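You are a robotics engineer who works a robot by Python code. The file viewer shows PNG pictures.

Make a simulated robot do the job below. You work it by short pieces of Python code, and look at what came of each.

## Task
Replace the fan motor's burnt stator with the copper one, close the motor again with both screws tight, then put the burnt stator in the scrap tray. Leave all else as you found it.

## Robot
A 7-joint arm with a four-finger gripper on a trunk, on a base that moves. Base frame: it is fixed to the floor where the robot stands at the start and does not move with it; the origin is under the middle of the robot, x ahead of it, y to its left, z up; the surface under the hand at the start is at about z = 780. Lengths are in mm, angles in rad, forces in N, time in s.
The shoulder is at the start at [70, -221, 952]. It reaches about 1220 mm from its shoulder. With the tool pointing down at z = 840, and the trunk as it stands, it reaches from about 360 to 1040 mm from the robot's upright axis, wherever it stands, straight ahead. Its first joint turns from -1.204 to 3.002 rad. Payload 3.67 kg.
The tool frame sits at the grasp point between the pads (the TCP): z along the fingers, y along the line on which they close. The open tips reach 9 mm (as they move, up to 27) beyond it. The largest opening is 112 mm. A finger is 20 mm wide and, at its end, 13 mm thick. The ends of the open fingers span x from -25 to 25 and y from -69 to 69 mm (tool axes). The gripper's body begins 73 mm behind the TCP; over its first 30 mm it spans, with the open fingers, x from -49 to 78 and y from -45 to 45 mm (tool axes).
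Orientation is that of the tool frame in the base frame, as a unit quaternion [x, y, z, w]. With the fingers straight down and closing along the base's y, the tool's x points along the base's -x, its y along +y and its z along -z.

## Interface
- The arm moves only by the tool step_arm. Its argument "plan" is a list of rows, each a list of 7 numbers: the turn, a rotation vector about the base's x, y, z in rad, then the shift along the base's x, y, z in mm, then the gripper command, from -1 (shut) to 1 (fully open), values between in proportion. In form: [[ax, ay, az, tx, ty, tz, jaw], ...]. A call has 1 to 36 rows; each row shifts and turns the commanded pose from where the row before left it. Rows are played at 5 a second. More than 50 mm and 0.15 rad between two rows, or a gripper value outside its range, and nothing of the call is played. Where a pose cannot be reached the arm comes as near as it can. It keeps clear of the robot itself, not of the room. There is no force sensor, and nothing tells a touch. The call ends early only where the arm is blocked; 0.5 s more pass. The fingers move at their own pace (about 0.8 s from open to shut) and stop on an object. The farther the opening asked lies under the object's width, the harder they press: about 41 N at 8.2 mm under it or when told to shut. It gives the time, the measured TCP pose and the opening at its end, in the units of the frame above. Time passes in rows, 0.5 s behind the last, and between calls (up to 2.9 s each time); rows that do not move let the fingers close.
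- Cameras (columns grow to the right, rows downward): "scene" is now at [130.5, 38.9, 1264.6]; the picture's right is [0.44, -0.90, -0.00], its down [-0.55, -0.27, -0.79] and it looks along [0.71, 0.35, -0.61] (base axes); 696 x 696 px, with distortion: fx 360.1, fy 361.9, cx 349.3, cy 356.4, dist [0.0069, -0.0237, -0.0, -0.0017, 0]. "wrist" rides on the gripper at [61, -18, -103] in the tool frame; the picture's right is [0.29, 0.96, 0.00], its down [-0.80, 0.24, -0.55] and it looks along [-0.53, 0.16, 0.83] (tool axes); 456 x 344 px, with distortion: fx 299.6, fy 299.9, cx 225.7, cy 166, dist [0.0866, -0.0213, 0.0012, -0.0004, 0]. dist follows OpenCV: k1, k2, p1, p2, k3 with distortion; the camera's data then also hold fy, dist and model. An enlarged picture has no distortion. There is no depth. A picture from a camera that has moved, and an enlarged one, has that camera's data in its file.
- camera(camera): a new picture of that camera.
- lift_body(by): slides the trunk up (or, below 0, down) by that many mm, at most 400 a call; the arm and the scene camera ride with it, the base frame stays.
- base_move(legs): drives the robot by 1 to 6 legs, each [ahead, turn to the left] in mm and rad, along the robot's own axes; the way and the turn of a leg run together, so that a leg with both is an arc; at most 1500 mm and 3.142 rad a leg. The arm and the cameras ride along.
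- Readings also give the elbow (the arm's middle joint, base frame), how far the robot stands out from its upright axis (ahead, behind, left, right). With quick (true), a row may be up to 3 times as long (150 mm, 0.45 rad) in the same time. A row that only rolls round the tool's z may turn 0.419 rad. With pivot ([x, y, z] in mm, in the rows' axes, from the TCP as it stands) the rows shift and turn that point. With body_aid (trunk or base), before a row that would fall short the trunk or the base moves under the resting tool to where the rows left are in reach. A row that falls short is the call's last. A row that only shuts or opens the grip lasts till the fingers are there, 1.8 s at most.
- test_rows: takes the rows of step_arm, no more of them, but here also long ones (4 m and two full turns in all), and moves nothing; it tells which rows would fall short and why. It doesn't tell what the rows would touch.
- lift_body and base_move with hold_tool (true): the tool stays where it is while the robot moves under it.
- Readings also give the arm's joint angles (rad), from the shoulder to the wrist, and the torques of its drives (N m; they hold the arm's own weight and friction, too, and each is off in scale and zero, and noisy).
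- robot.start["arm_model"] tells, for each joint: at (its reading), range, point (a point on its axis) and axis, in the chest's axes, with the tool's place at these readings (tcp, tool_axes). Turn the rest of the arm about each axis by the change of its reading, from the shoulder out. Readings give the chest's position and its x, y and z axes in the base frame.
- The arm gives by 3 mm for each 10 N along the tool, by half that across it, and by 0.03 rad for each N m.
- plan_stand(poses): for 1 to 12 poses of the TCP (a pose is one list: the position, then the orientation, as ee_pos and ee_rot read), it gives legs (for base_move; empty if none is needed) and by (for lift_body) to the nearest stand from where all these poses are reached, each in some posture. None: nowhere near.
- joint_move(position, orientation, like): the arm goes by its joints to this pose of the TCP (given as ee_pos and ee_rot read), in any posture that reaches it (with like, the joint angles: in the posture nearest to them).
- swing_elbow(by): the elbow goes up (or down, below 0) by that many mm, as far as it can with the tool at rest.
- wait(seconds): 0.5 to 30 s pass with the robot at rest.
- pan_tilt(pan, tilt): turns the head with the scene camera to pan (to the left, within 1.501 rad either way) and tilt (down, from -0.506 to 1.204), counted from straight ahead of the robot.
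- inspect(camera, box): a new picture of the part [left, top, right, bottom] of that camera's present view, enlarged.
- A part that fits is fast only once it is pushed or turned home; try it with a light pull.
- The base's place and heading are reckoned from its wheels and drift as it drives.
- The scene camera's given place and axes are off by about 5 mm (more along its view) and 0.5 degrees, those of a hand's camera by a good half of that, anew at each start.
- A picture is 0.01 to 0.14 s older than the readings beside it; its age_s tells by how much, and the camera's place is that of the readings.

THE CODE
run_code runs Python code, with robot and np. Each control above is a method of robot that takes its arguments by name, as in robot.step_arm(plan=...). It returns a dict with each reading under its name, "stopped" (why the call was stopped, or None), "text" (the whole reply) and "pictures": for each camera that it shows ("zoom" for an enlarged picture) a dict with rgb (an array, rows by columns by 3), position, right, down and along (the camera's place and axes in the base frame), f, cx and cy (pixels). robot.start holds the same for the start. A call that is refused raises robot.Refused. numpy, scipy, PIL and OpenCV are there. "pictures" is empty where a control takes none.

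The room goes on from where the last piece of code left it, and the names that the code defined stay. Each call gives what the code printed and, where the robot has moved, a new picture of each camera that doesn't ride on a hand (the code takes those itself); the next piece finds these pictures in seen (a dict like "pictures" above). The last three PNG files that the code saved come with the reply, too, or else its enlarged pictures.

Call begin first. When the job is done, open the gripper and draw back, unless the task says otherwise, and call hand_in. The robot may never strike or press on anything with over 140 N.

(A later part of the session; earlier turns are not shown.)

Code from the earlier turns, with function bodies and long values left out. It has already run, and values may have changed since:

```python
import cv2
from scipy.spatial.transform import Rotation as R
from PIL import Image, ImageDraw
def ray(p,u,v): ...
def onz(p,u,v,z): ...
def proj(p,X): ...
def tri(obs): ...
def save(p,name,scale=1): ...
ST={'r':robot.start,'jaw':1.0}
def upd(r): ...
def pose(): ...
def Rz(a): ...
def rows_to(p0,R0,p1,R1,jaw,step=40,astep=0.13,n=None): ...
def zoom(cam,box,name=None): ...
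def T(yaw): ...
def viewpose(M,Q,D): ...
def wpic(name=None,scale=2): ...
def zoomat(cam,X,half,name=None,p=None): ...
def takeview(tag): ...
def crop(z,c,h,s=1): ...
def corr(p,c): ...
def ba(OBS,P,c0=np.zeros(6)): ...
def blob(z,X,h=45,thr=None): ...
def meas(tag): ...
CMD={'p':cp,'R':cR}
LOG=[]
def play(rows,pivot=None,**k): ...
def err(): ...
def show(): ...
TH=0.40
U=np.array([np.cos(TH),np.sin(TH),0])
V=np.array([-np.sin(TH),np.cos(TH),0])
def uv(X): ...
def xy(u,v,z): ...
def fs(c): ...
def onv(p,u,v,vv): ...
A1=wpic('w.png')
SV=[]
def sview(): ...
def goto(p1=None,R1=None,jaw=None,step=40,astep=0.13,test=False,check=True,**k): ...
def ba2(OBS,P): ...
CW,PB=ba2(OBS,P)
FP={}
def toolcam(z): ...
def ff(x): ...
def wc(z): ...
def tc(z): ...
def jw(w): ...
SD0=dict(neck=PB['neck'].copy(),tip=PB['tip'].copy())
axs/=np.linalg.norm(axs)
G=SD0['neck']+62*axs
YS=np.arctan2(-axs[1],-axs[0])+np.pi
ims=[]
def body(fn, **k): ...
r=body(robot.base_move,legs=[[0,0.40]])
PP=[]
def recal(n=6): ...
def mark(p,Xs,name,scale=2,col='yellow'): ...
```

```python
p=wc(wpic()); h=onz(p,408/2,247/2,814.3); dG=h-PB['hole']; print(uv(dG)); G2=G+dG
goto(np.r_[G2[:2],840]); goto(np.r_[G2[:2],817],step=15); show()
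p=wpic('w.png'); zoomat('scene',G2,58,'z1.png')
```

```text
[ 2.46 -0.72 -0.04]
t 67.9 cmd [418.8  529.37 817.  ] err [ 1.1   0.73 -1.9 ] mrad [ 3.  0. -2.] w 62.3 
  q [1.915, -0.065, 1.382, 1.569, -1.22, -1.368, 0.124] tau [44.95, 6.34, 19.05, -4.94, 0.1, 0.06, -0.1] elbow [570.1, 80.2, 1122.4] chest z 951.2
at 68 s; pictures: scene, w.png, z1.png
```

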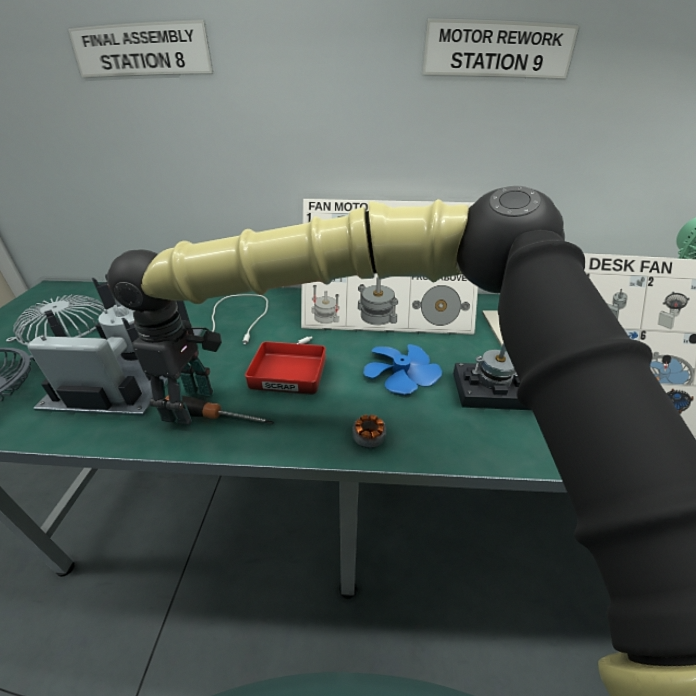

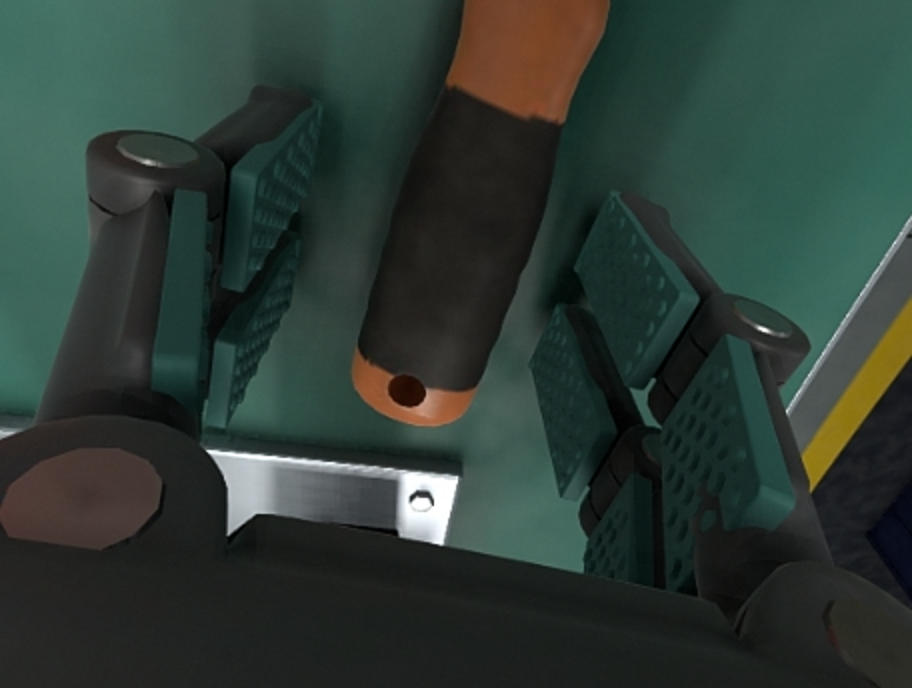

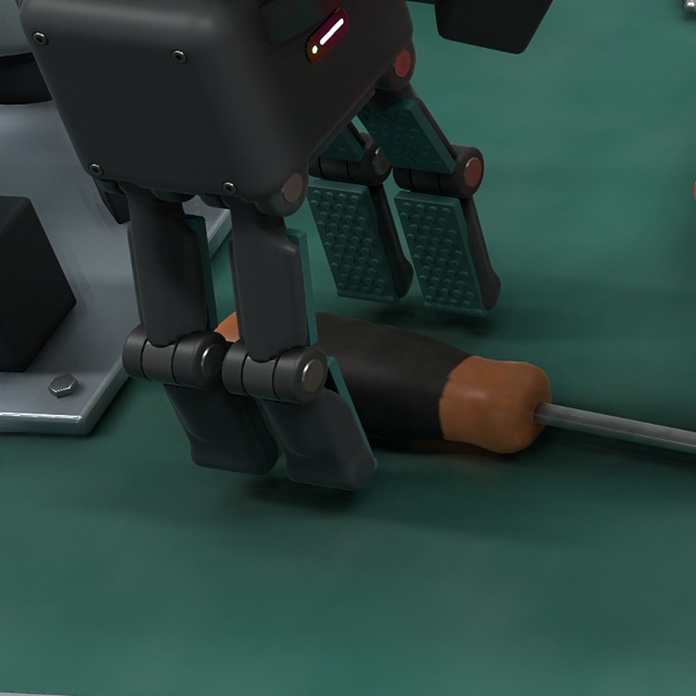

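```python
def grip(w,n=1):
    j=-1.0 if w<=0 else jw(w)
    for i in range(n): play([[0,0,0,0,0,0,j]])
    return ST['r']['gripper_width']
print(grip(38)); print(grip(28)); print(grip(0)); show()
GRASP1=(CMD['p'].copy(),CMD['R'])
p0=wpic()
goto(CMD['p']+[0,0,30],step=15); show()
p1=wpic(); Image.fromarray(np.hstack([p0['rgb'],p1['rgb']])).save('w.png'); zoomat('scene',G2+xy(0,-40,20),75,'z1.png')
```

```text
37.6
34.2
34.2
t 69.7 cmd [418.8  529.37 817.  ] err [ 3.7   0.63 -1.2 ] mrad [-0. -0. -4.] w 34.2 
  q [1.918, -0.066, 1.382, 1.567, -1.216, -1.372, 0.124] tau [43.73, 6.57, 17.92, -6.2, 0.05, -0.01, -0.06] elbow [576.9, 81.3, 1118.2] chest z 951.2
t 70.6 cmd [418.8  529.37 847.  ] err [-0.4   1.13 -1.2 ] mrad [-0.  3. -4.] w 34.2 
  q [1.936, -0.061, 1.419, 1.559, -1.199, -1.41, 0.12] tau [44.92, 6.7, 19.24, -5.9, 0.14, 0.06, -0.11] elbow [572.2, 77.2, 1131.2] chest z 951.6
at 71 s; pictures: scene, w.png, z1.png
```

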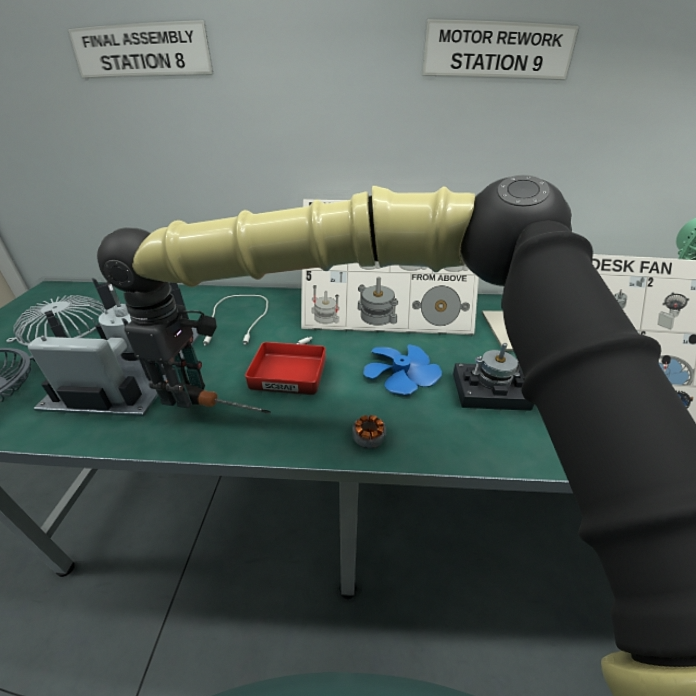

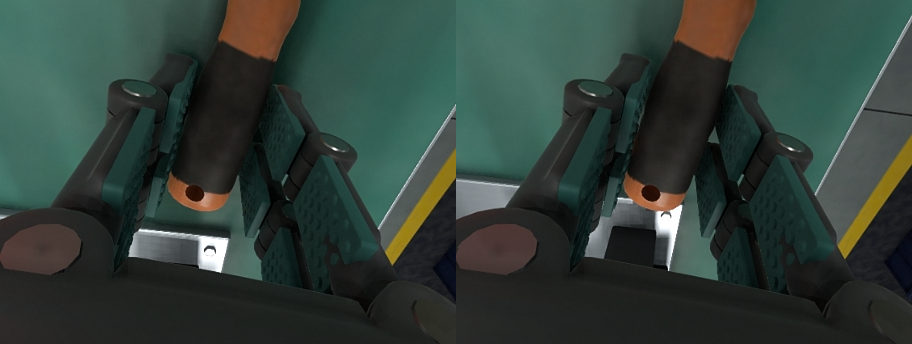

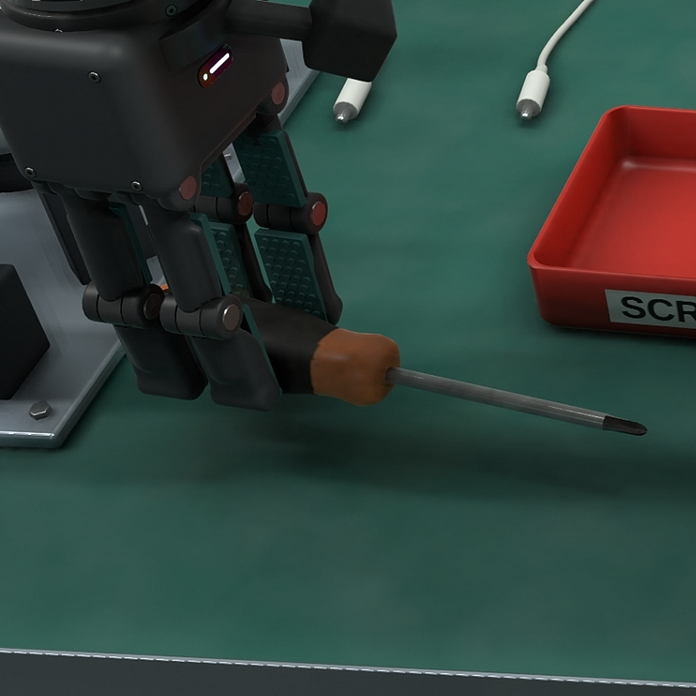

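```python
# unwrap the handle onto the plane through its axis that faces the camera
def unwrap(z,O,ax,s0,s1,rr=25,k=6):
    d=O+ax*(s0+s1)/2-np.array(z['position']); n=np.cross(ax,d); n/=np.linalg.norm(n)
    S,Tt=np.meshgrid(np.arange(s0,s1,1/k),np.arange(-rr,rr,1/k))
    X=O+S[...,None]*ax+Tt[...,None]*n; uvs=proj(z,X.reshape(-1,3)).reshape(*S.shape,2).astype(np.float32)
    im=cv2.remap(z['rgb'],uvs[...,0],uvs[...,1],cv2.INTER_CUBIC).copy()
    for s in range(int(np.ceil(s0/10))*10,s1,10):
        x=int((s-s0)*k); cv2.line(im,(x,0),(x,12),(255,255,0),1); cv2.putText(im,str(s),(x-8,26),0,0.4,(255,255,0))
    for t in (-15,0,15): y=int((t+rr)*k); im[y,::8]=(255,255,0)
    return im
ims=[unwrap(wc(SV[i]['p']),SD0['neck'],axs,-20,120) for i in (1,2)]+[unwrap(wc(SV[2]['zs']['hole']),SD0['neck'],axs,-20,120)]
Image.fromarray(np.vstack(ims)).save('m.png')
```

```text
at 71 s; pictures: m.png
```

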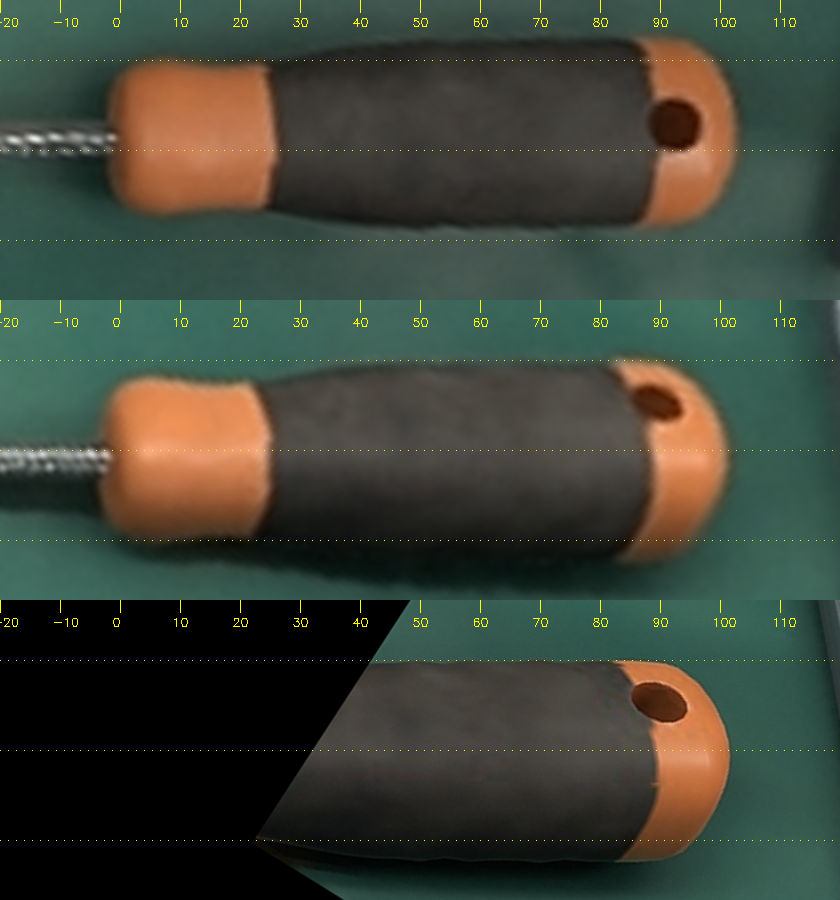

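```python
goto(CMD['p']+[0,0,70])
goto(xy(520,150,920),T(2.7)); show()
goto(xy(482,-110,900),T(TH+np.pi)); show()
goto(xy(482,-110,850)); show()
E1=wpic('w.png'); zoomat('scene',xy(520,-110,810),75,'z1.png')
```

```text
t 73.3 cmd [420.54 340.66 920.  ] err [-3.24  2.34  1.1 ] mrad [-1. -4.  2.] w 34.2 
  q [1.953, 0.281, 1.59, 1.974, -1.187, -1.543, -0.607] tau [42.09, 1.52, 18.13, -6.18, -0.02, 0.1, -0.03] elbow [628.2, -90.2, 1143.3] chest z 952.4
t 75.1 cmd [486.79  86.38 900.  ] err [ 1.41  0.42 -1.3 ] mrad [2. 2. 3.] w 34.2 
  q [1.833, 0.846, 1.703, 2.342, -1.213, -1.677, -1.609] tau [33.96, -3.52, 15.37, -4.95, 0.06, 0.07, -0.11] elbow [624.3, -370.6, 1056.2] chest z 953.1
t 75.9 cmd [486.79  86.38 850.  ] err [0.21 1.32 0.5 ] mrad [ 2.  0. -3.] w 34.2 
  q [1.772, 0.848, 1.66, 2.375, -1.304, -1.637, -1.592] tau [34.26, -4.09, 15.74, -3.56, 0.13, 0.16, -0.14] elbow [632.6, -369.0, 1028.1] chest z 952.0
at 76 s; pictures: scene, w.png, z1.png
```

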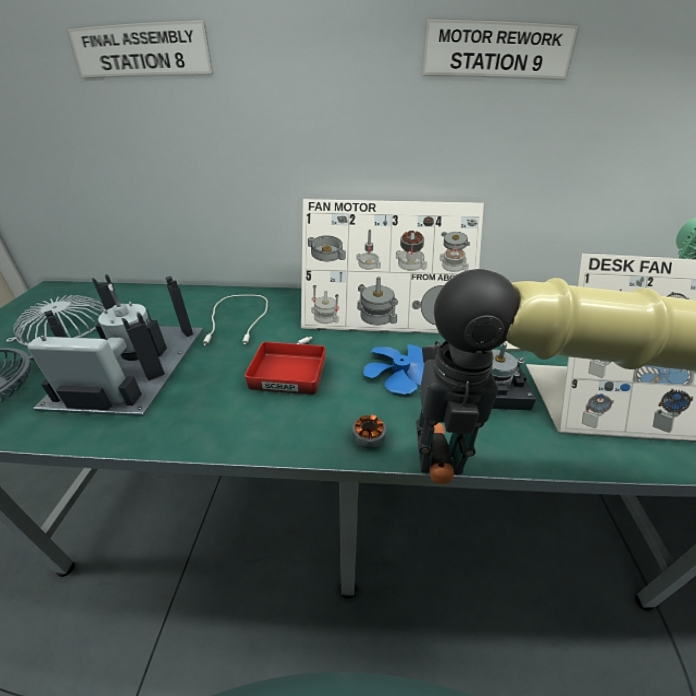

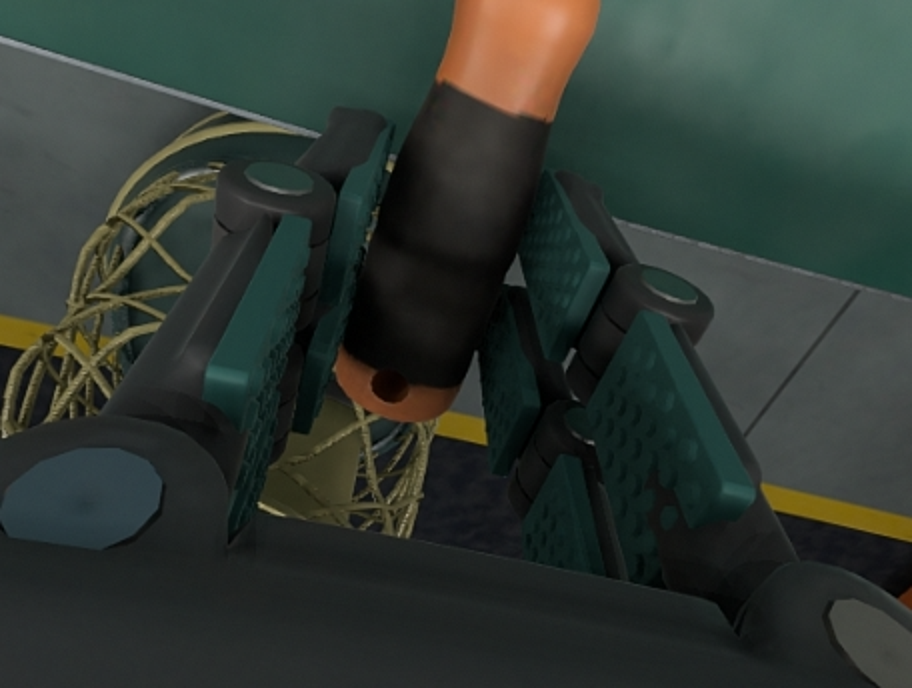

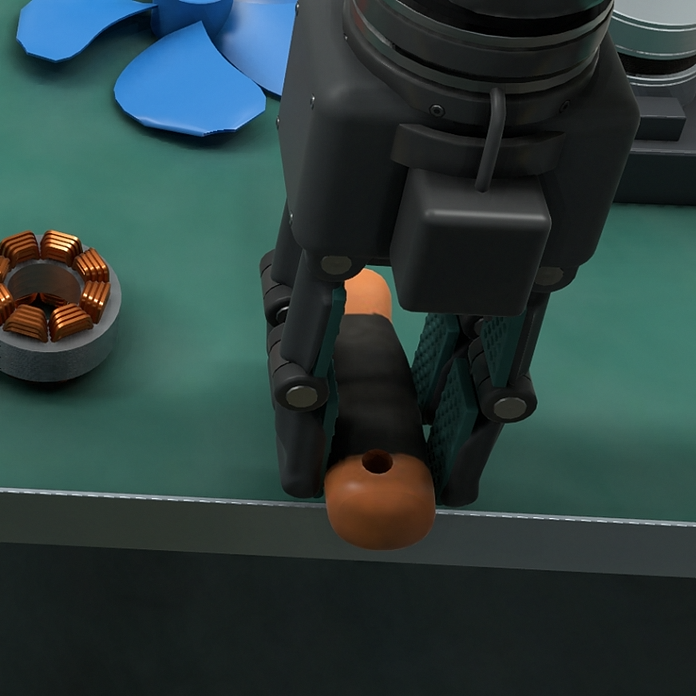

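```python
for u,v in [(0,35),(320,133),(620,220),(911,297)]: print(uv(onz(wc(E1),u/2,v/2,785)),uv(onz(wc(E1),u/2,v/2,782)))
o,d=ray(tc(E1),390/2,385/2)
for zt in (-2,0,2): print('hole in tool',o+d*(zt-o[2])/d[2])
print(uv(pose()[0]), uv(E1['position']))
```

```text
[485.83   6.97 785.  ] [484.84   8.74 782.  ]
[486.37 -71.1  785.  ] [485.39 -70.71 782.  ]
[ 486.97 -161.28  785.  ] [ 486.01 -162.49  782.  ]
[ 488.3  -258.42  785.  ] [ 487.36 -261.35  782.  ]
hole in tool [-21.29  -4.6   -2.  ]
hole in tool [-22.9  -4.4   0. ]
hole in tool [-24.5   -4.19   2.  ]
[ 482.71 -108.87  850.5 ] [542.06 -90.21 954.2 ]
at 76 s; pictures: none, as the robot has not moved
```

```python
goto(xy(480.5,-110,828)); goto(xy(480.5,-110,816.5),step=6); show()
p0=wpic()
print(grip(30)); print(grip(34)); print(grip(38))
upd(robot.wait(seconds=1))
p1=wpic(); Image.fromarray(np.hstack([p0['rgb'],p1['rgb']])).save('w.png'); zoomat('scene',xy(500,-110,810),58,'z1.png')
```

```text
t 77.2 cmd [485.41  85.8  816.5 ] err [-0.51 -0.9   0.5 ] mrad [ 4.  1. -3.] w 34.2 
  q [1.724, 0.857, 1.625, 2.402, -1.377, -1.609, -1.585] tau [34.35, -3.43, 16.16, -2.7, 0.05, 0.12, -0.08] elbow [629.2, -374.9, 1009.5] chest z 952.4
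34.2
34.2
38.0
at 80 s; pictures: scene, w.png, z1.png
```

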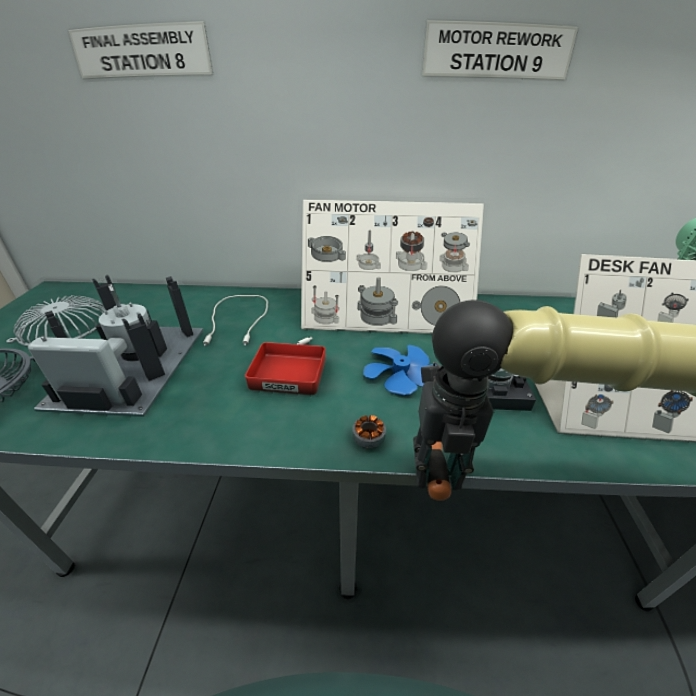

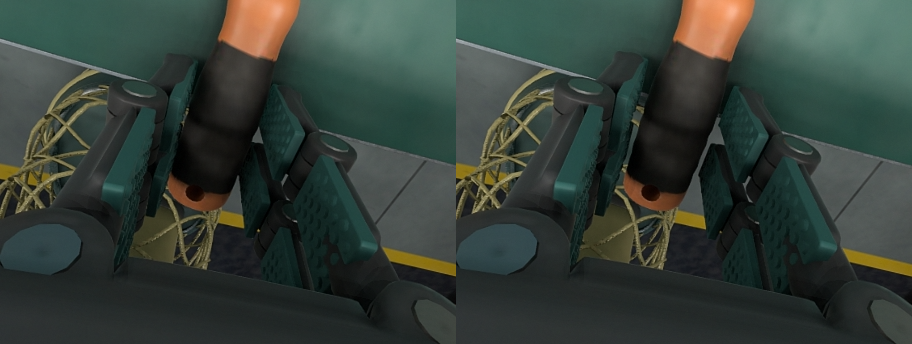

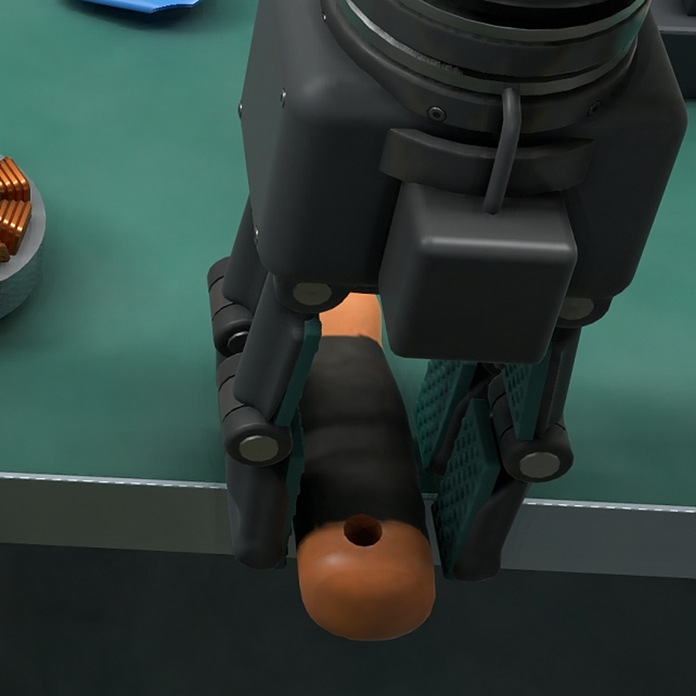

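```python
print(grip(60)); PLACE1=(CMD['p'].copy(),CMD['R'])
goto(CMD['p']+[0,0,40],step=15); goto(xy(500,-110,950)); show()
E2=wpic('w.png')
QD=T(TH+np.pi)
def pitch(a): return R.from_rotvec(-a*V)*QD   # a=0 down, pi/2 level along +U
QH=pitch(np.pi/2-0.06); print(QH.as_matrix()[:,2]@U,QH.as_matrix()[:,0])
for pp in [xy(458,-110,803),xy(400,-110,806)]:
    print(goto(pp,QH,test=True))
print(robot.plan_stand(poses=[[*map(float,xy(458,-110,803)),*map(float,QH.as_quat())],[*map(float,xy(400,-110,806)),*map(float,QH.as_quat())]])['text'])
```

```text
59.8
t 83.0 cmd [503.37  93.39 950.  ] err [-1.47 -1.79 -0.7 ] mrad [ 7.  4. -1.] w 59.8 
  q [1.88, 0.833, 1.74, 2.271, -1.147, -1.726, -1.644] tau [34.03, -5.26, 15.39, -6.38, -0.02, -0.03, -0.03] elbow [622.4, -367.9, 1077.5] chest z 957.7
0.9982005399352042 [0.06 0.02 1.  ]
would fall short: row 4, 5, 6, 7, 8, 9, 10, 11, 12 (row 4: joint 4 at its end (1 is at the shoulder); short by 10.0 mm and 0.105 rad; the last pose is in reach with the trunk moved by 200.0 mm; with body_aid the robot looks for a place from which the rows are in reach)
would fall short: row 4, 5, 6, 7, 8, 9, 10, 11, 12 (row 4: joint 4 at its end (1 is at the shoulder); short by 14.0 mm and 0.122 rad; the last pose is in reach with the trunk moved by 250.0 mm; with body_aid the robot looks for a place from which the rows are in reach)
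legs: []
by: 300.0
at 83 s; pictures: scene, w.png
```

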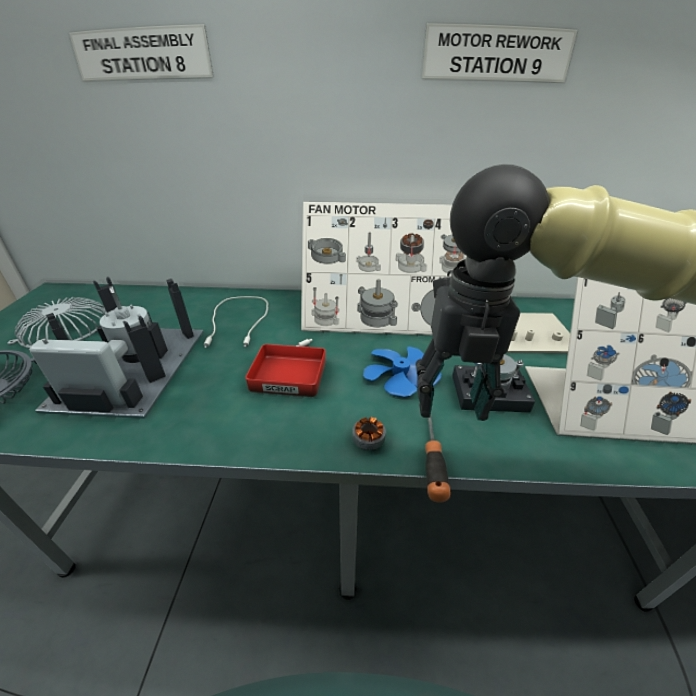

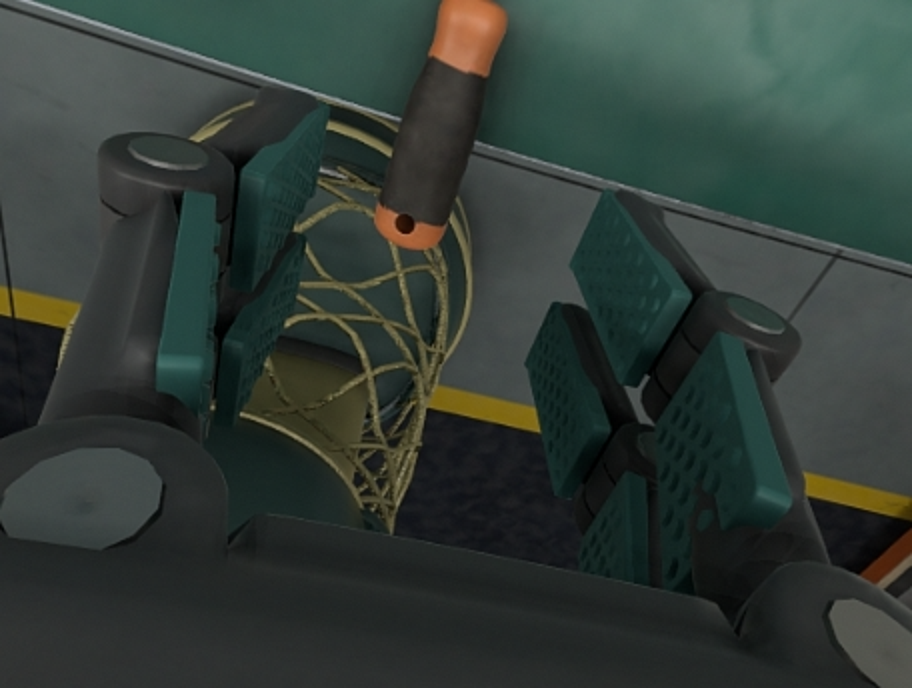

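```python
grip(112)
goto(xy(480,-200,1150)); show()
goto(xy(400,-600,1200),T(TH+np.pi-0.3)); show()
p=wpic(); 
mark(wc(p),[xy(u,v,0) for u in (-280,-400,-550,-700) for v in (-300,-150,0,150,300)],'w.png',col='red')
```

```text
t 85.4 cmd [ 519.99    2.71 1150.  ] err [ 0.41 -1.71 -2.2 ] mrad [1. 4. 1.] w 112.1 
  q [2.438, 0.934, 1.48, 2.049, -0.815, -1.854, -1.932] tau [26.88, -15.38, 13.24, -10.14, -0.03, 0.02, -0.14] elbow [512.0, -453.3, 1214.3] chest z 954.4
Traceback (most recent call last):
  File "code30", line 4, in <module>
    goto(xy(400,-600,1200),T(TH+np.pi-0.3)); show()
    ~~~~^^^^^^^^^^^^^^^^^^^^^^^^^^^^^^^^^^^
  File "code14", line 11, in goto
    if not t.startswith('every row is in reach'): raise RuntimeError('not in reach: '+t)
                                                  ^^^^^^^^^^^^^^^^^^^^^^^^^^^^^^^^^^^^^^
RuntimeError: not in reach: would fall short: row 6, 7, 8, 9, 10, 11 (row 6: joint 1, 6 at its end (1 is at the shoulder); short by 20.0 mm and 0.017 rad; another posture of the arm reaches the last pose; with body_aid the robot looks for a place from which the rows are in reach)
at 85 s; pictures: scene
```

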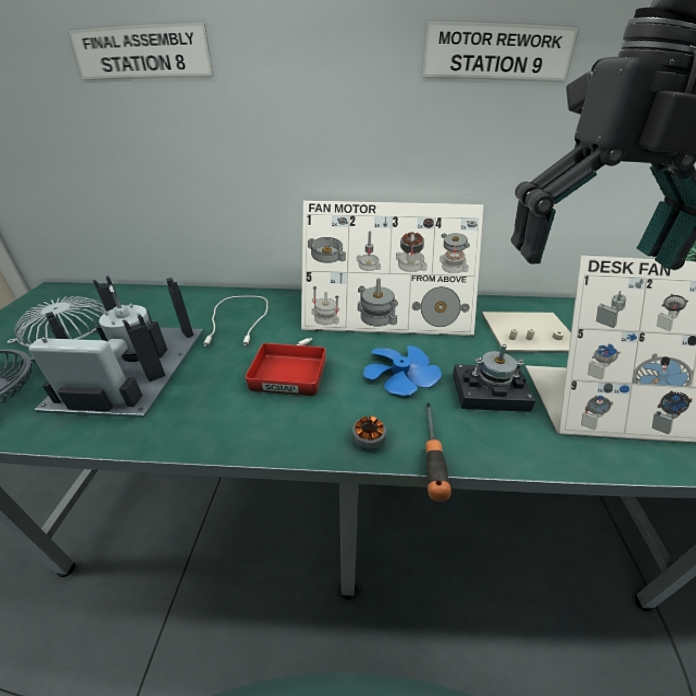

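```python
for pp in [xy(400,-600,1000),xy(400,-550,950),xy(380,-620,900)]:
    t=goto(pp,T(TH+np.pi-0.3),test=True); print(t)
    if t.startswith('every'): 
        goto(pp,T(TH+np.pi-0.3)); break
show(); p=wpic(); 
mark(wc(p),[xy(u,v,0) for u in (-280,-400,-550,-700) for v in (-300,-150,0,150,300)],'w.png',col='red')
```

```text
would fall short: row 7, 8, 9, 10, 11 (row 7: joint 1, 6 at its end (1 is at the shoulder); short by 14.0 mm and 0.017 rad; another posture of the arm reaches the last pose; with body_aid the robot looks for a place from which the rows are in reach)
would fall short: row 8, 9, 10, 11 (row 8: joint 1, 6 at its end (1 is at the shoulder); short by 5.0 mm and 0.0 rad; another posture of the arm reaches the last pose; with body_aid the robot looks for a place from which the rows are in reach)
would fall short: row 8, 9, 10, 11, 12, 13 (row 8: joint 1, 6 at its end (1 is at the shoulder); short by 12.0 mm and 0.0 rad; another posture of the arm reaches the last pose; with body_aid the robot looks for a place from which the rows are in reach)
t 85.4 cmd [ 519.99    2.71 1150.  ] err [ 0.41 -1.71 -2.2 ] mrad [1. 4. 1.] w 112.1 
  q [2.438, 0.934, 1.48, 2.049, -0.815, -1.854, -1.932] tau [26.88, -15.38, 13.24, -10.14, -0.03, 0.02, -0.14] elbow [512.0, -453.3, 1214.3] chest z 954.4
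at 85 s; pictures: scene, w.png
```

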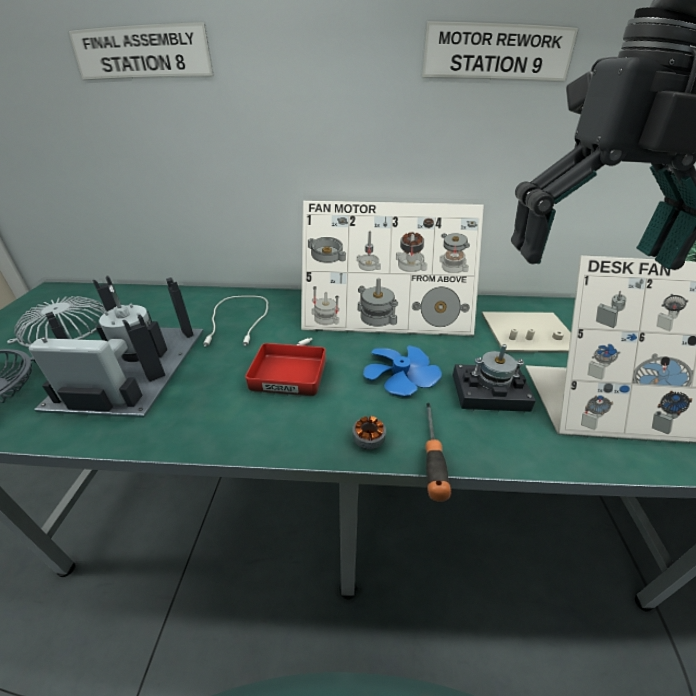

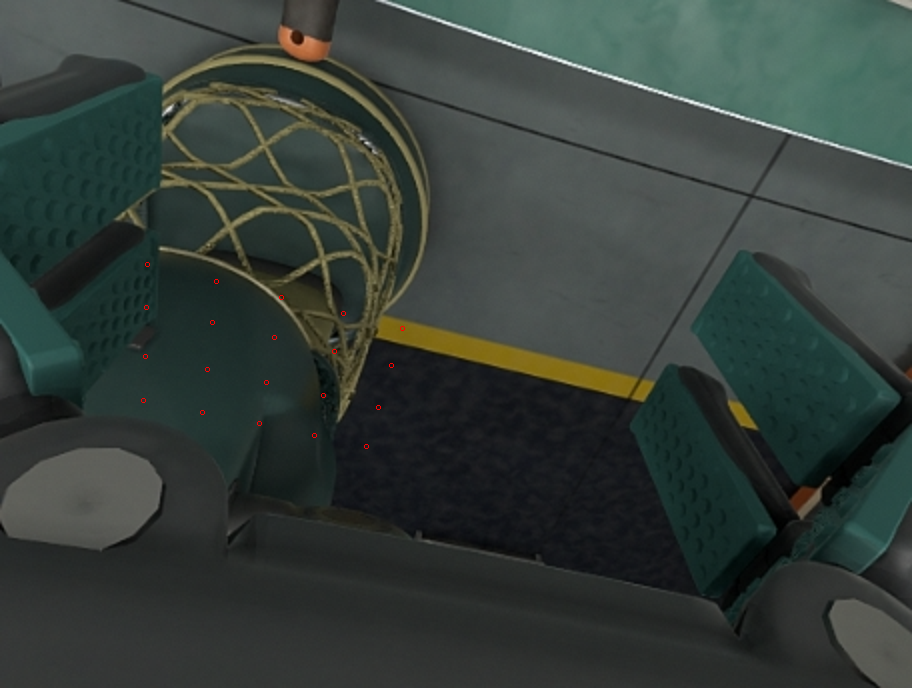

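```python
goto(xy(470,-150,1150),T(TH+np.pi),jaw=jw(60))
body(robot.base_move,legs=[[0,1.2]])
upd(robot.pan_tilt(pan=1.5,tilt=0.9)); p=robot.camera(camera='scene')['pictures']['scene']
mark(p,[xy(u,v,0) for u in (-400,-550,-700) for v in (-300,-150,0,150,300)],'m.png',scale=1,col='red')
upd(robot.pan_tilt(pan=0.0,tilt=0.656))
body(robot.base_move,legs=[[0,TH-ST['r']['robot x, y, heading'][2]]]); show()
```

```text
[1.0, 2.8, 1.609] [0.6, -0.8, 954.5]
[1.0, -0.9, 0.42] [0.4, -1.3, 954.5]
t 97.1 cmd [ 490.8   49.3 1149.6] err [0. 0. 0.] mrad [0. 0. 0.] w 59.9 
  q [2.452, 0.85, 1.478, 2.058, -0.778, -1.789, -1.864] tau [26.74, -14.31, 12.72, -11.49, -0.01, 0.0, -0.03] elbow [519.0, -413.6, 1239.9] chest z 954.5
at 97 s; pictures: scene, m.png
```

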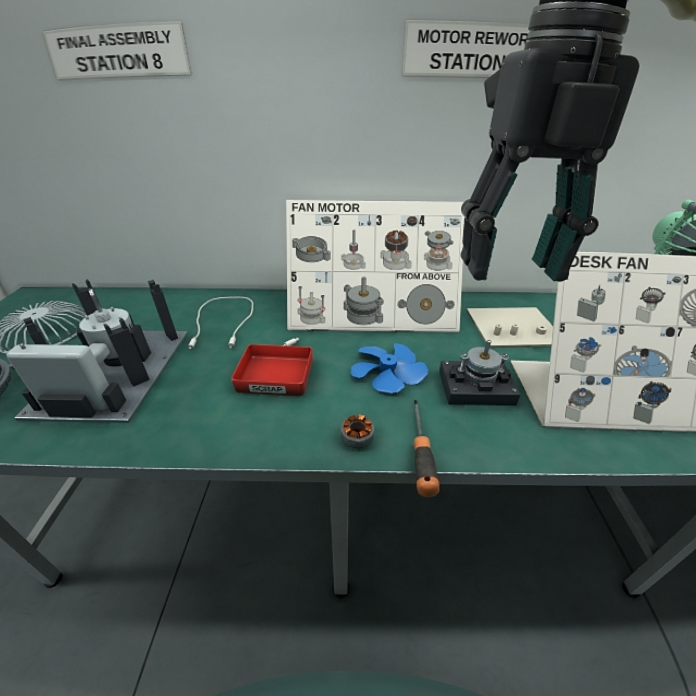

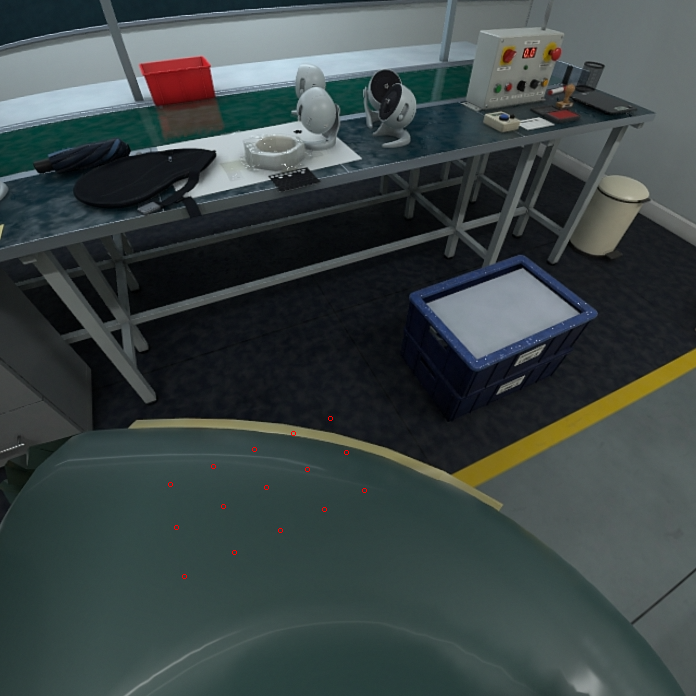

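```python
r=body(robot.base_move,legs=[[-220,0]]); LOG.clear(); print(r['stopped'])
goto(xy(400,-110,1050),QD); show()
goto(xy(430,-110,950),pitch(0.5)); show()
goto(xy(420,-110,900),pitch(1.0)); show()
recal()
print(goto(xy(400,-110,806),QH,test=True)); print(goto(xy(458,-110,803),QH,test=True))
H1=wpic('w.png')
```

```text
[-204.7, -90.0, 0.408] [-204.3, -90.2, 955.0]
None
t 100.5 cmd [ 411.26   54.45 1050.  ] err [-1.06  3.85 -1.4 ] mrad [-0.  2.  5.] w 59.9 
  q [2.25, 0.703, 1.363, 1.885, -1.007, -1.649, -1.986] tau [36.1, -8.03, 16.66, -8.57, -0.01, 0.12, -0.04] elbow [373.4, -418.2, 1211.9] chest z 954.1
t 101.7 cmd [438.89  66.13 950.  ] err [-0.09  1.97  0.1 ] mrad [-3.  2.  0.] w 59.9 
  q [2.224, 0.778, 1.255, 2.185, -1.6, -1.346, -1.742] tau [34.47, -9.15, 16.66, -7.27, -0.7, 0.3, -0.02] elbow [379.4, -448.7, 1188.7] chest z 954.5
t 102.9 cmd [429.68  62.24 900.  ] err [-2.88  0.26  0.1 ] mrad [-0.  1. -1.] w 59.9 
  q [2.145, 0.792, 1.134, 2.461, -2.346, -1.396, -1.323] tau [33.12, -8.53, 14.66, -5.08, -1.42, -0.36, -0.02] elbow [394.6, -449.7, 1154.7] chest z 954.2
recal [-1.34  2.03 -0.4 ] [-1.27  1.95  1.45] 3
would fall short: row 2, 3, 4 (row 2: joint 4 at its end (1 is at the shoulder); short by 21.0 mm and 0.105 rad; the last pose is in reach with the trunk moved by 50.0 mm; with body_aid the robot looks for a place from which the rows are in reach)
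every row is in reach
at 103 s; pictures: scene, w.png
```

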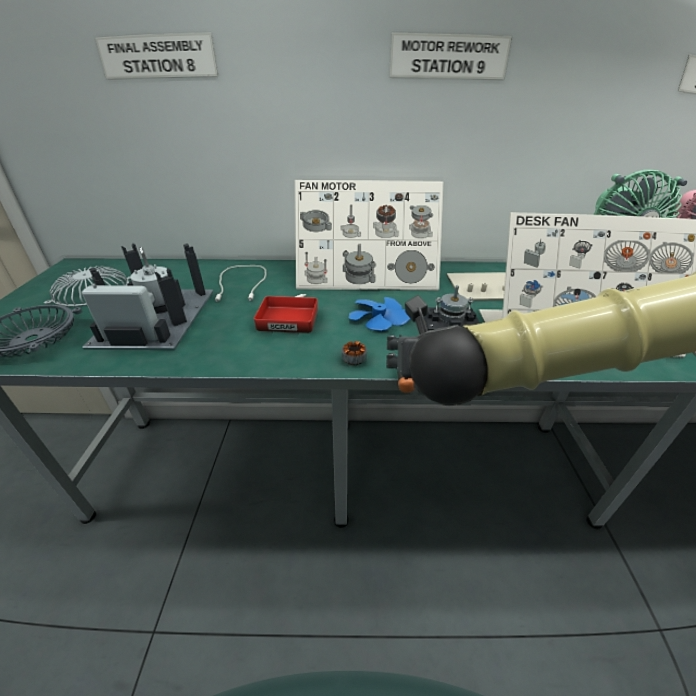

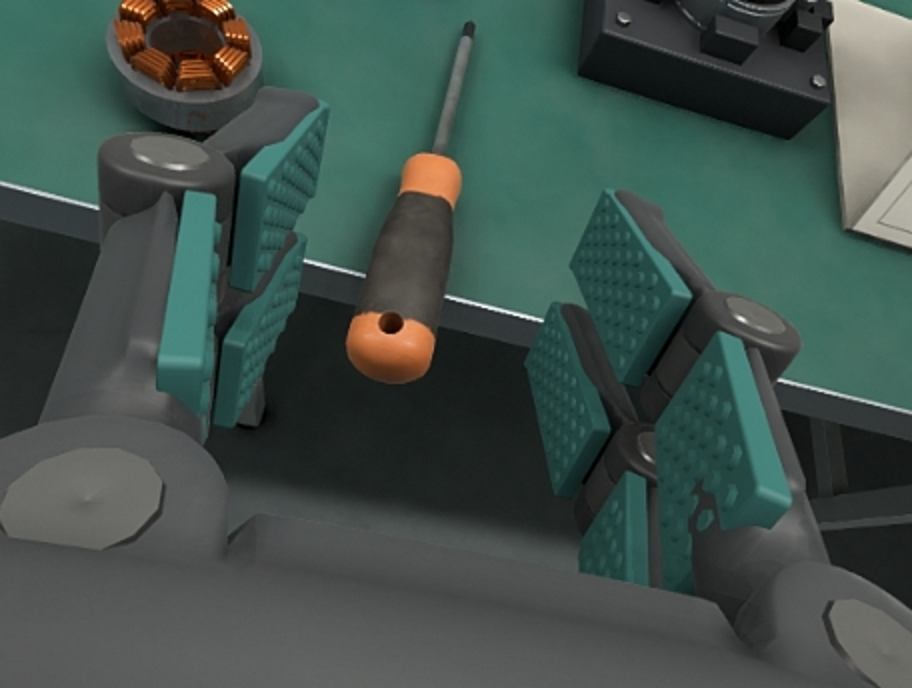

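```python
cp,cR=CMD['p'].copy(),CMD['R']
body(robot.lift_body,by=120,hold_tool=True); print(CMD['p']-cp); LOG.clear()
goto(xy(430,-110,880),pitch(1.3)); show()
goto(xy(440,-110,860),QH); show()
goto(xy(440,-110,845),QH); show()
recal()
H2=wpic('w.png'); zoomat('scene',xy(500,-110,810),58,'z1.png')
print(goto(xy(458,-110,803),QH,test=True))
```

```text
[-204.6, -89.9, 0.408] [-204.6, -89.4, 1072.7]
[-0.74 -2.06 -1.  ]
t 107.5 cmd [438.89  66.13 880.  ] err [-0.09  0.17  1.4 ] mrad [4. 1. 0.] w 59.9 
  q [2.372, -0.131, 0.244, 2.452, -2.852, -1.407, -0.049] tau [35.37, 4.16, 0.81, -1.19, -0.08, -1.59, -0.04] elbow [268.6, -42.3, 1420.3] chest z 1074.0
t 108.3 cmd [448.1   70.03 860.  ] err [0.8  0.47 1.3 ] mrad [ 2. -0.  0.] w 59.9 
  q [2.215, -0.187, 0.197, 2.389, -2.862, -1.703, 0.007] tau [36.85, 3.59, -0.65, 1.55, 0.05, -1.75, -0.06] elbow [298.4, 0.2, 1353.5] chest z 1074.0
t 109.0 cmd [448.1   70.03 845.  ] err [0.1  1.17 1.5 ] mrad [ 1. -1.  2.] w 59.9 
  q [2.176, -0.197, 0.188, 2.372, -2.859, -1.726, 0.014] tau [38.0, 4.45, -0.19, 1.78, 0.06, -1.59, -0.04] elbow [307.1, 8.4, 1334.8] chest z 1074.0
recal [0.27 0.6  1.4 ] [ 2.36 -0.08  0.8 ] 3
every row is in reach
at 109 s; pictures: scene, w.png, z1.png
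```

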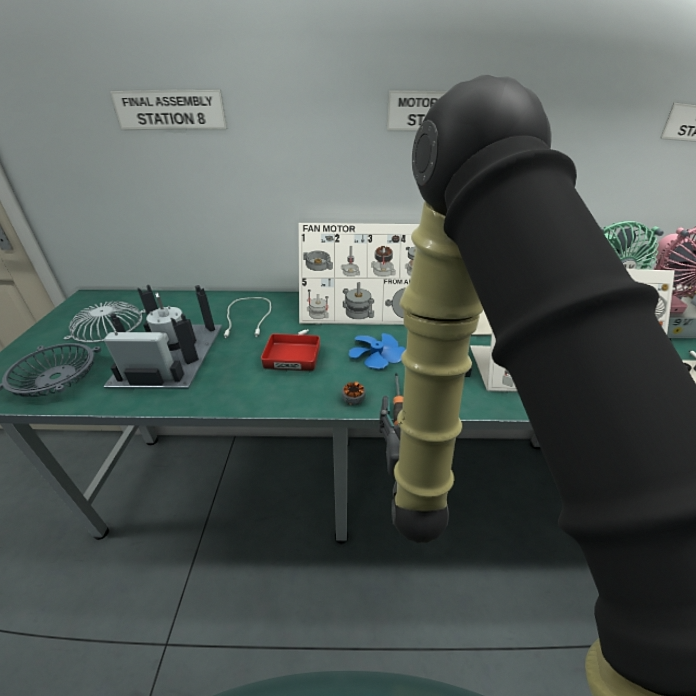

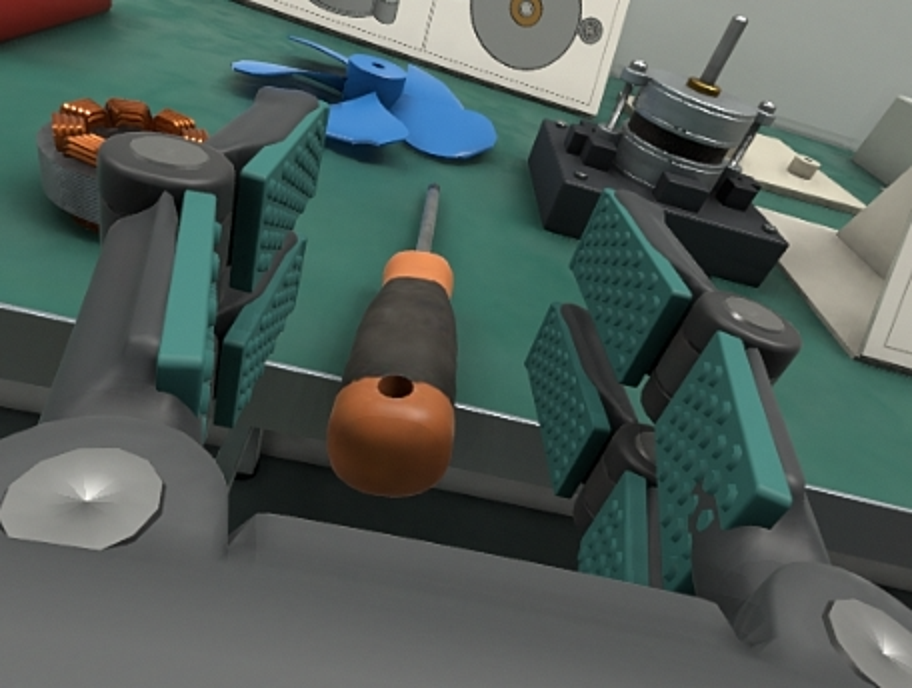

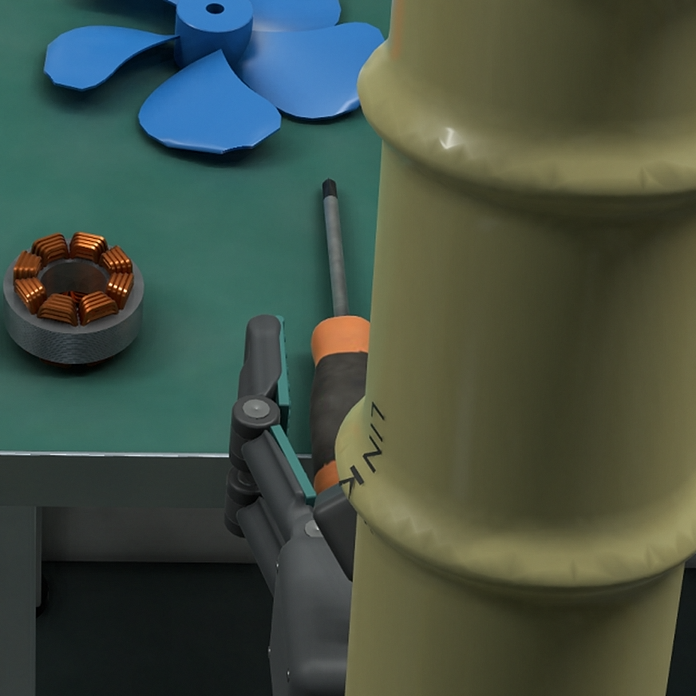

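```python
def px2(u,v): return ((u+0.5)/2-0.5,(v+0.5)/2-0.5)
a,b=wc(H1),wc(H2)
print('hole tri',uv(tri([(a,*px2(391,322)),(b,*px2(396,387))])[0]),uv(onz(a,*px2(391,322),816)),uv(onz(b,*px2(396,387),816)))
print('tip',uv(onz(a,*px2(471,22),788.5)),uv(onz(b,*px2(433,184),788.5)))
for u,v in [(0,306),(270,364),(530,421),(911,504)]: print(uv(onz(b,*px2(u,v),785)))
for u,v in [(0,183),(305,260),(911,416)]: print(uv(onz(a,*px2(u,v),785)))
print('butt centre',uv(onz(b,*px2(391,455),803)),uv(onz(a,*px2(390,355),803)))
print(uv(pose()[0]))
```

```text
hole tri [ 451.6  -106.94  812.55] [ 450.03 -106.76  816.  ] [ 447.79 -106.43  816.  ]
tip [ 638.41 -116.27  788.5 ] [ 636.49 -114.86  788.5 ]
[479.06  -0.74 785.  ]
[479.64 -72.06 785.  ]
[ 480.79 -155.48  785.  ]
[ 485.01 -298.23  785.  ]
[480.81  39.55 785.  ]
[481.87 -69.44 785.  ]
[ 481.72 -355.54  785.  ]
butt centre [ 438.44 -109.24  803.  ] [ 442.99 -109.82  803.  ]
[ 440.55 -108.96  846.5 ]
at 109 s; pictures: none, as the robot has not moved
```

```python
QG=Rz(-0.029)*pitch(np.pi/2-0.065)
goto(xy(445,-110,825),QG,jaw=jw(50),step=15); goto(xy(447,-110,802),step=10); goto(xy(452,-110.2,802),step=5); show()
H3=wpic('w.png'); b=wc(H3)
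print(uv(pose()[0]))
pt=tc(H3)
Xs=[[x,y,z] for z in (-10,20,50,87,140,188) for x,y in [(0,0)]]
mark(pt,Xs,'w.png',scale=2)
```

```text
t 111.5 cmd [459.23  74.52 802.  ] err [0.47 0.28 0.6 ] mrad [ 3. -7. -3.] w 50.0 
  q [2.08, -0.206, 0.175, 2.299, -2.833, -1.747, 0.019] tau [39.37, 3.72, 0.44, 1.79, -0.01, -1.68, -0.13] elbow [330.0, 21.7, 1290.7] chest z 1074.9
[ 452.54 -110.12  802.6 ]
at 112 s; pictures: scene, w.png
```

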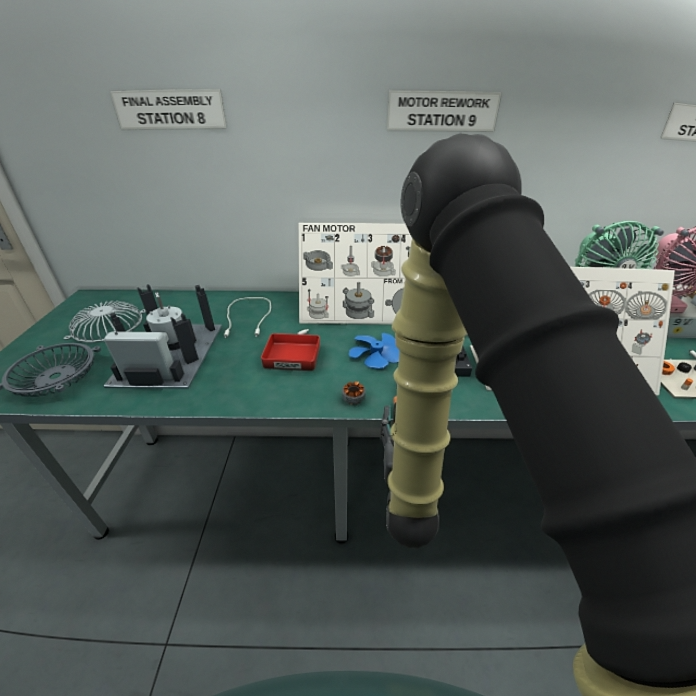

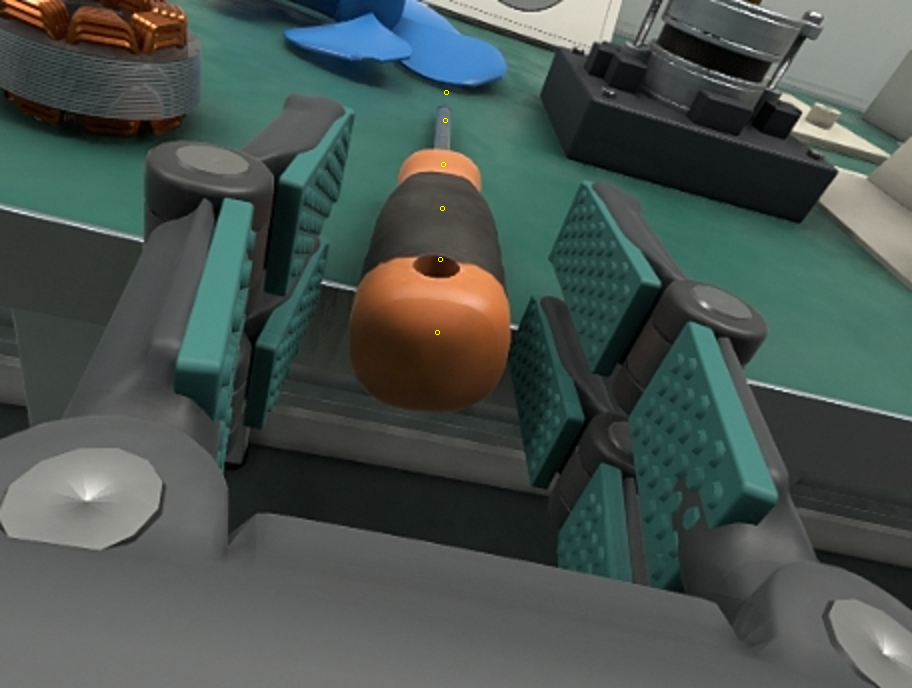

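```python
def ontz(p,u,v,zt):
    o,d=ray(p,u,v); return o+d*(zt-o[2])/d[2]
print('hole',[ontz(pt,*px2(436,266),zt) for zt in (-5,-3,-1)])
print('tip',[ontz(pt,*px2(443,104),zt) for zt in (184,188)])
print('hole tri',uv(tri([(wc(H1),*px2(391,322)),(wc(H2),*px2(396,387)),(wc(H3),*px2(436,266))])[0]))
print('tip tri',uv(tri([(wc(H1),*px2(471,22)),(wc(H2),*px2(433,184)),(wc(H3),*px2(443,104))])[0]))
for u,v in [(0,206),(330,284),(512,326),(911,419)]: print(uv(onz(wc(H3),*px2(u,v),785)),uv(onz(wc(H3),*px2(u,v),782)))
z=zoomat('wrist',[0,0,10],70,p=pt)
def drawtool(z,curves,name,scale=2):
    im=Image.fromarray(z['rgb']); im=im.resize((int(im.width*scale),int(im.height*scale)),Image.BICUBIC); dr=ImageDraw.Draw(im)
    for c in curves:
        q=(np.atleast_2d(proj(z,np.array(c)))+0.5)*scale-0.5
        if len(q)==1: dr.ellipse([q[0,0]-2,q[0,1]-2,q[0,0]+2,q[0,1]+2],outline='yellow')
        else: dr.line([tuple(x) for x in q],fill='yellow')
    im.save(name)
th=np.linspace(0,2*np.pi,60)
sup=lambda a,b,zt:np.stack([a*np.sign(np.cos(th))*abs(np.cos(th))**0.75,b*np.sign(np.sin(th))*abs(np.sin(th))**0.75,0*th+zt],1)
drawtool(tc(z),[sup(15.5,16.5,-2),sup(15.5,16.5,37),[[0,0,-14]]],'z1.png')
```

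```text
hole [array([10.71, -3.45, -5.  ]), array([ 9.7 , -3.21, -3.  ]), array([ 8.7 , -2.98, -1.  ])]
tip [array([ -4.45,  -0.28, 184.  ]), array([ -5.35,  -0.07, 188.  ])]
hole tri [ 451.47 -106.19  813.  ]
tip tri [ 639.26 -114.78  787.77]
[478.89 -14.82 785.  ] [483.31 -12.15 782.  ]
[479.19 -85.32 785.  ] [483.62 -85.15 782.  ]
[ 479.78 -132.92  785.  ] [ 484.24 -134.44  782.  ]
[ 480.58 -254.03  785.  ] [ 485.07 -259.84  782.  ]
at 112 s; pictures: z1.png
```

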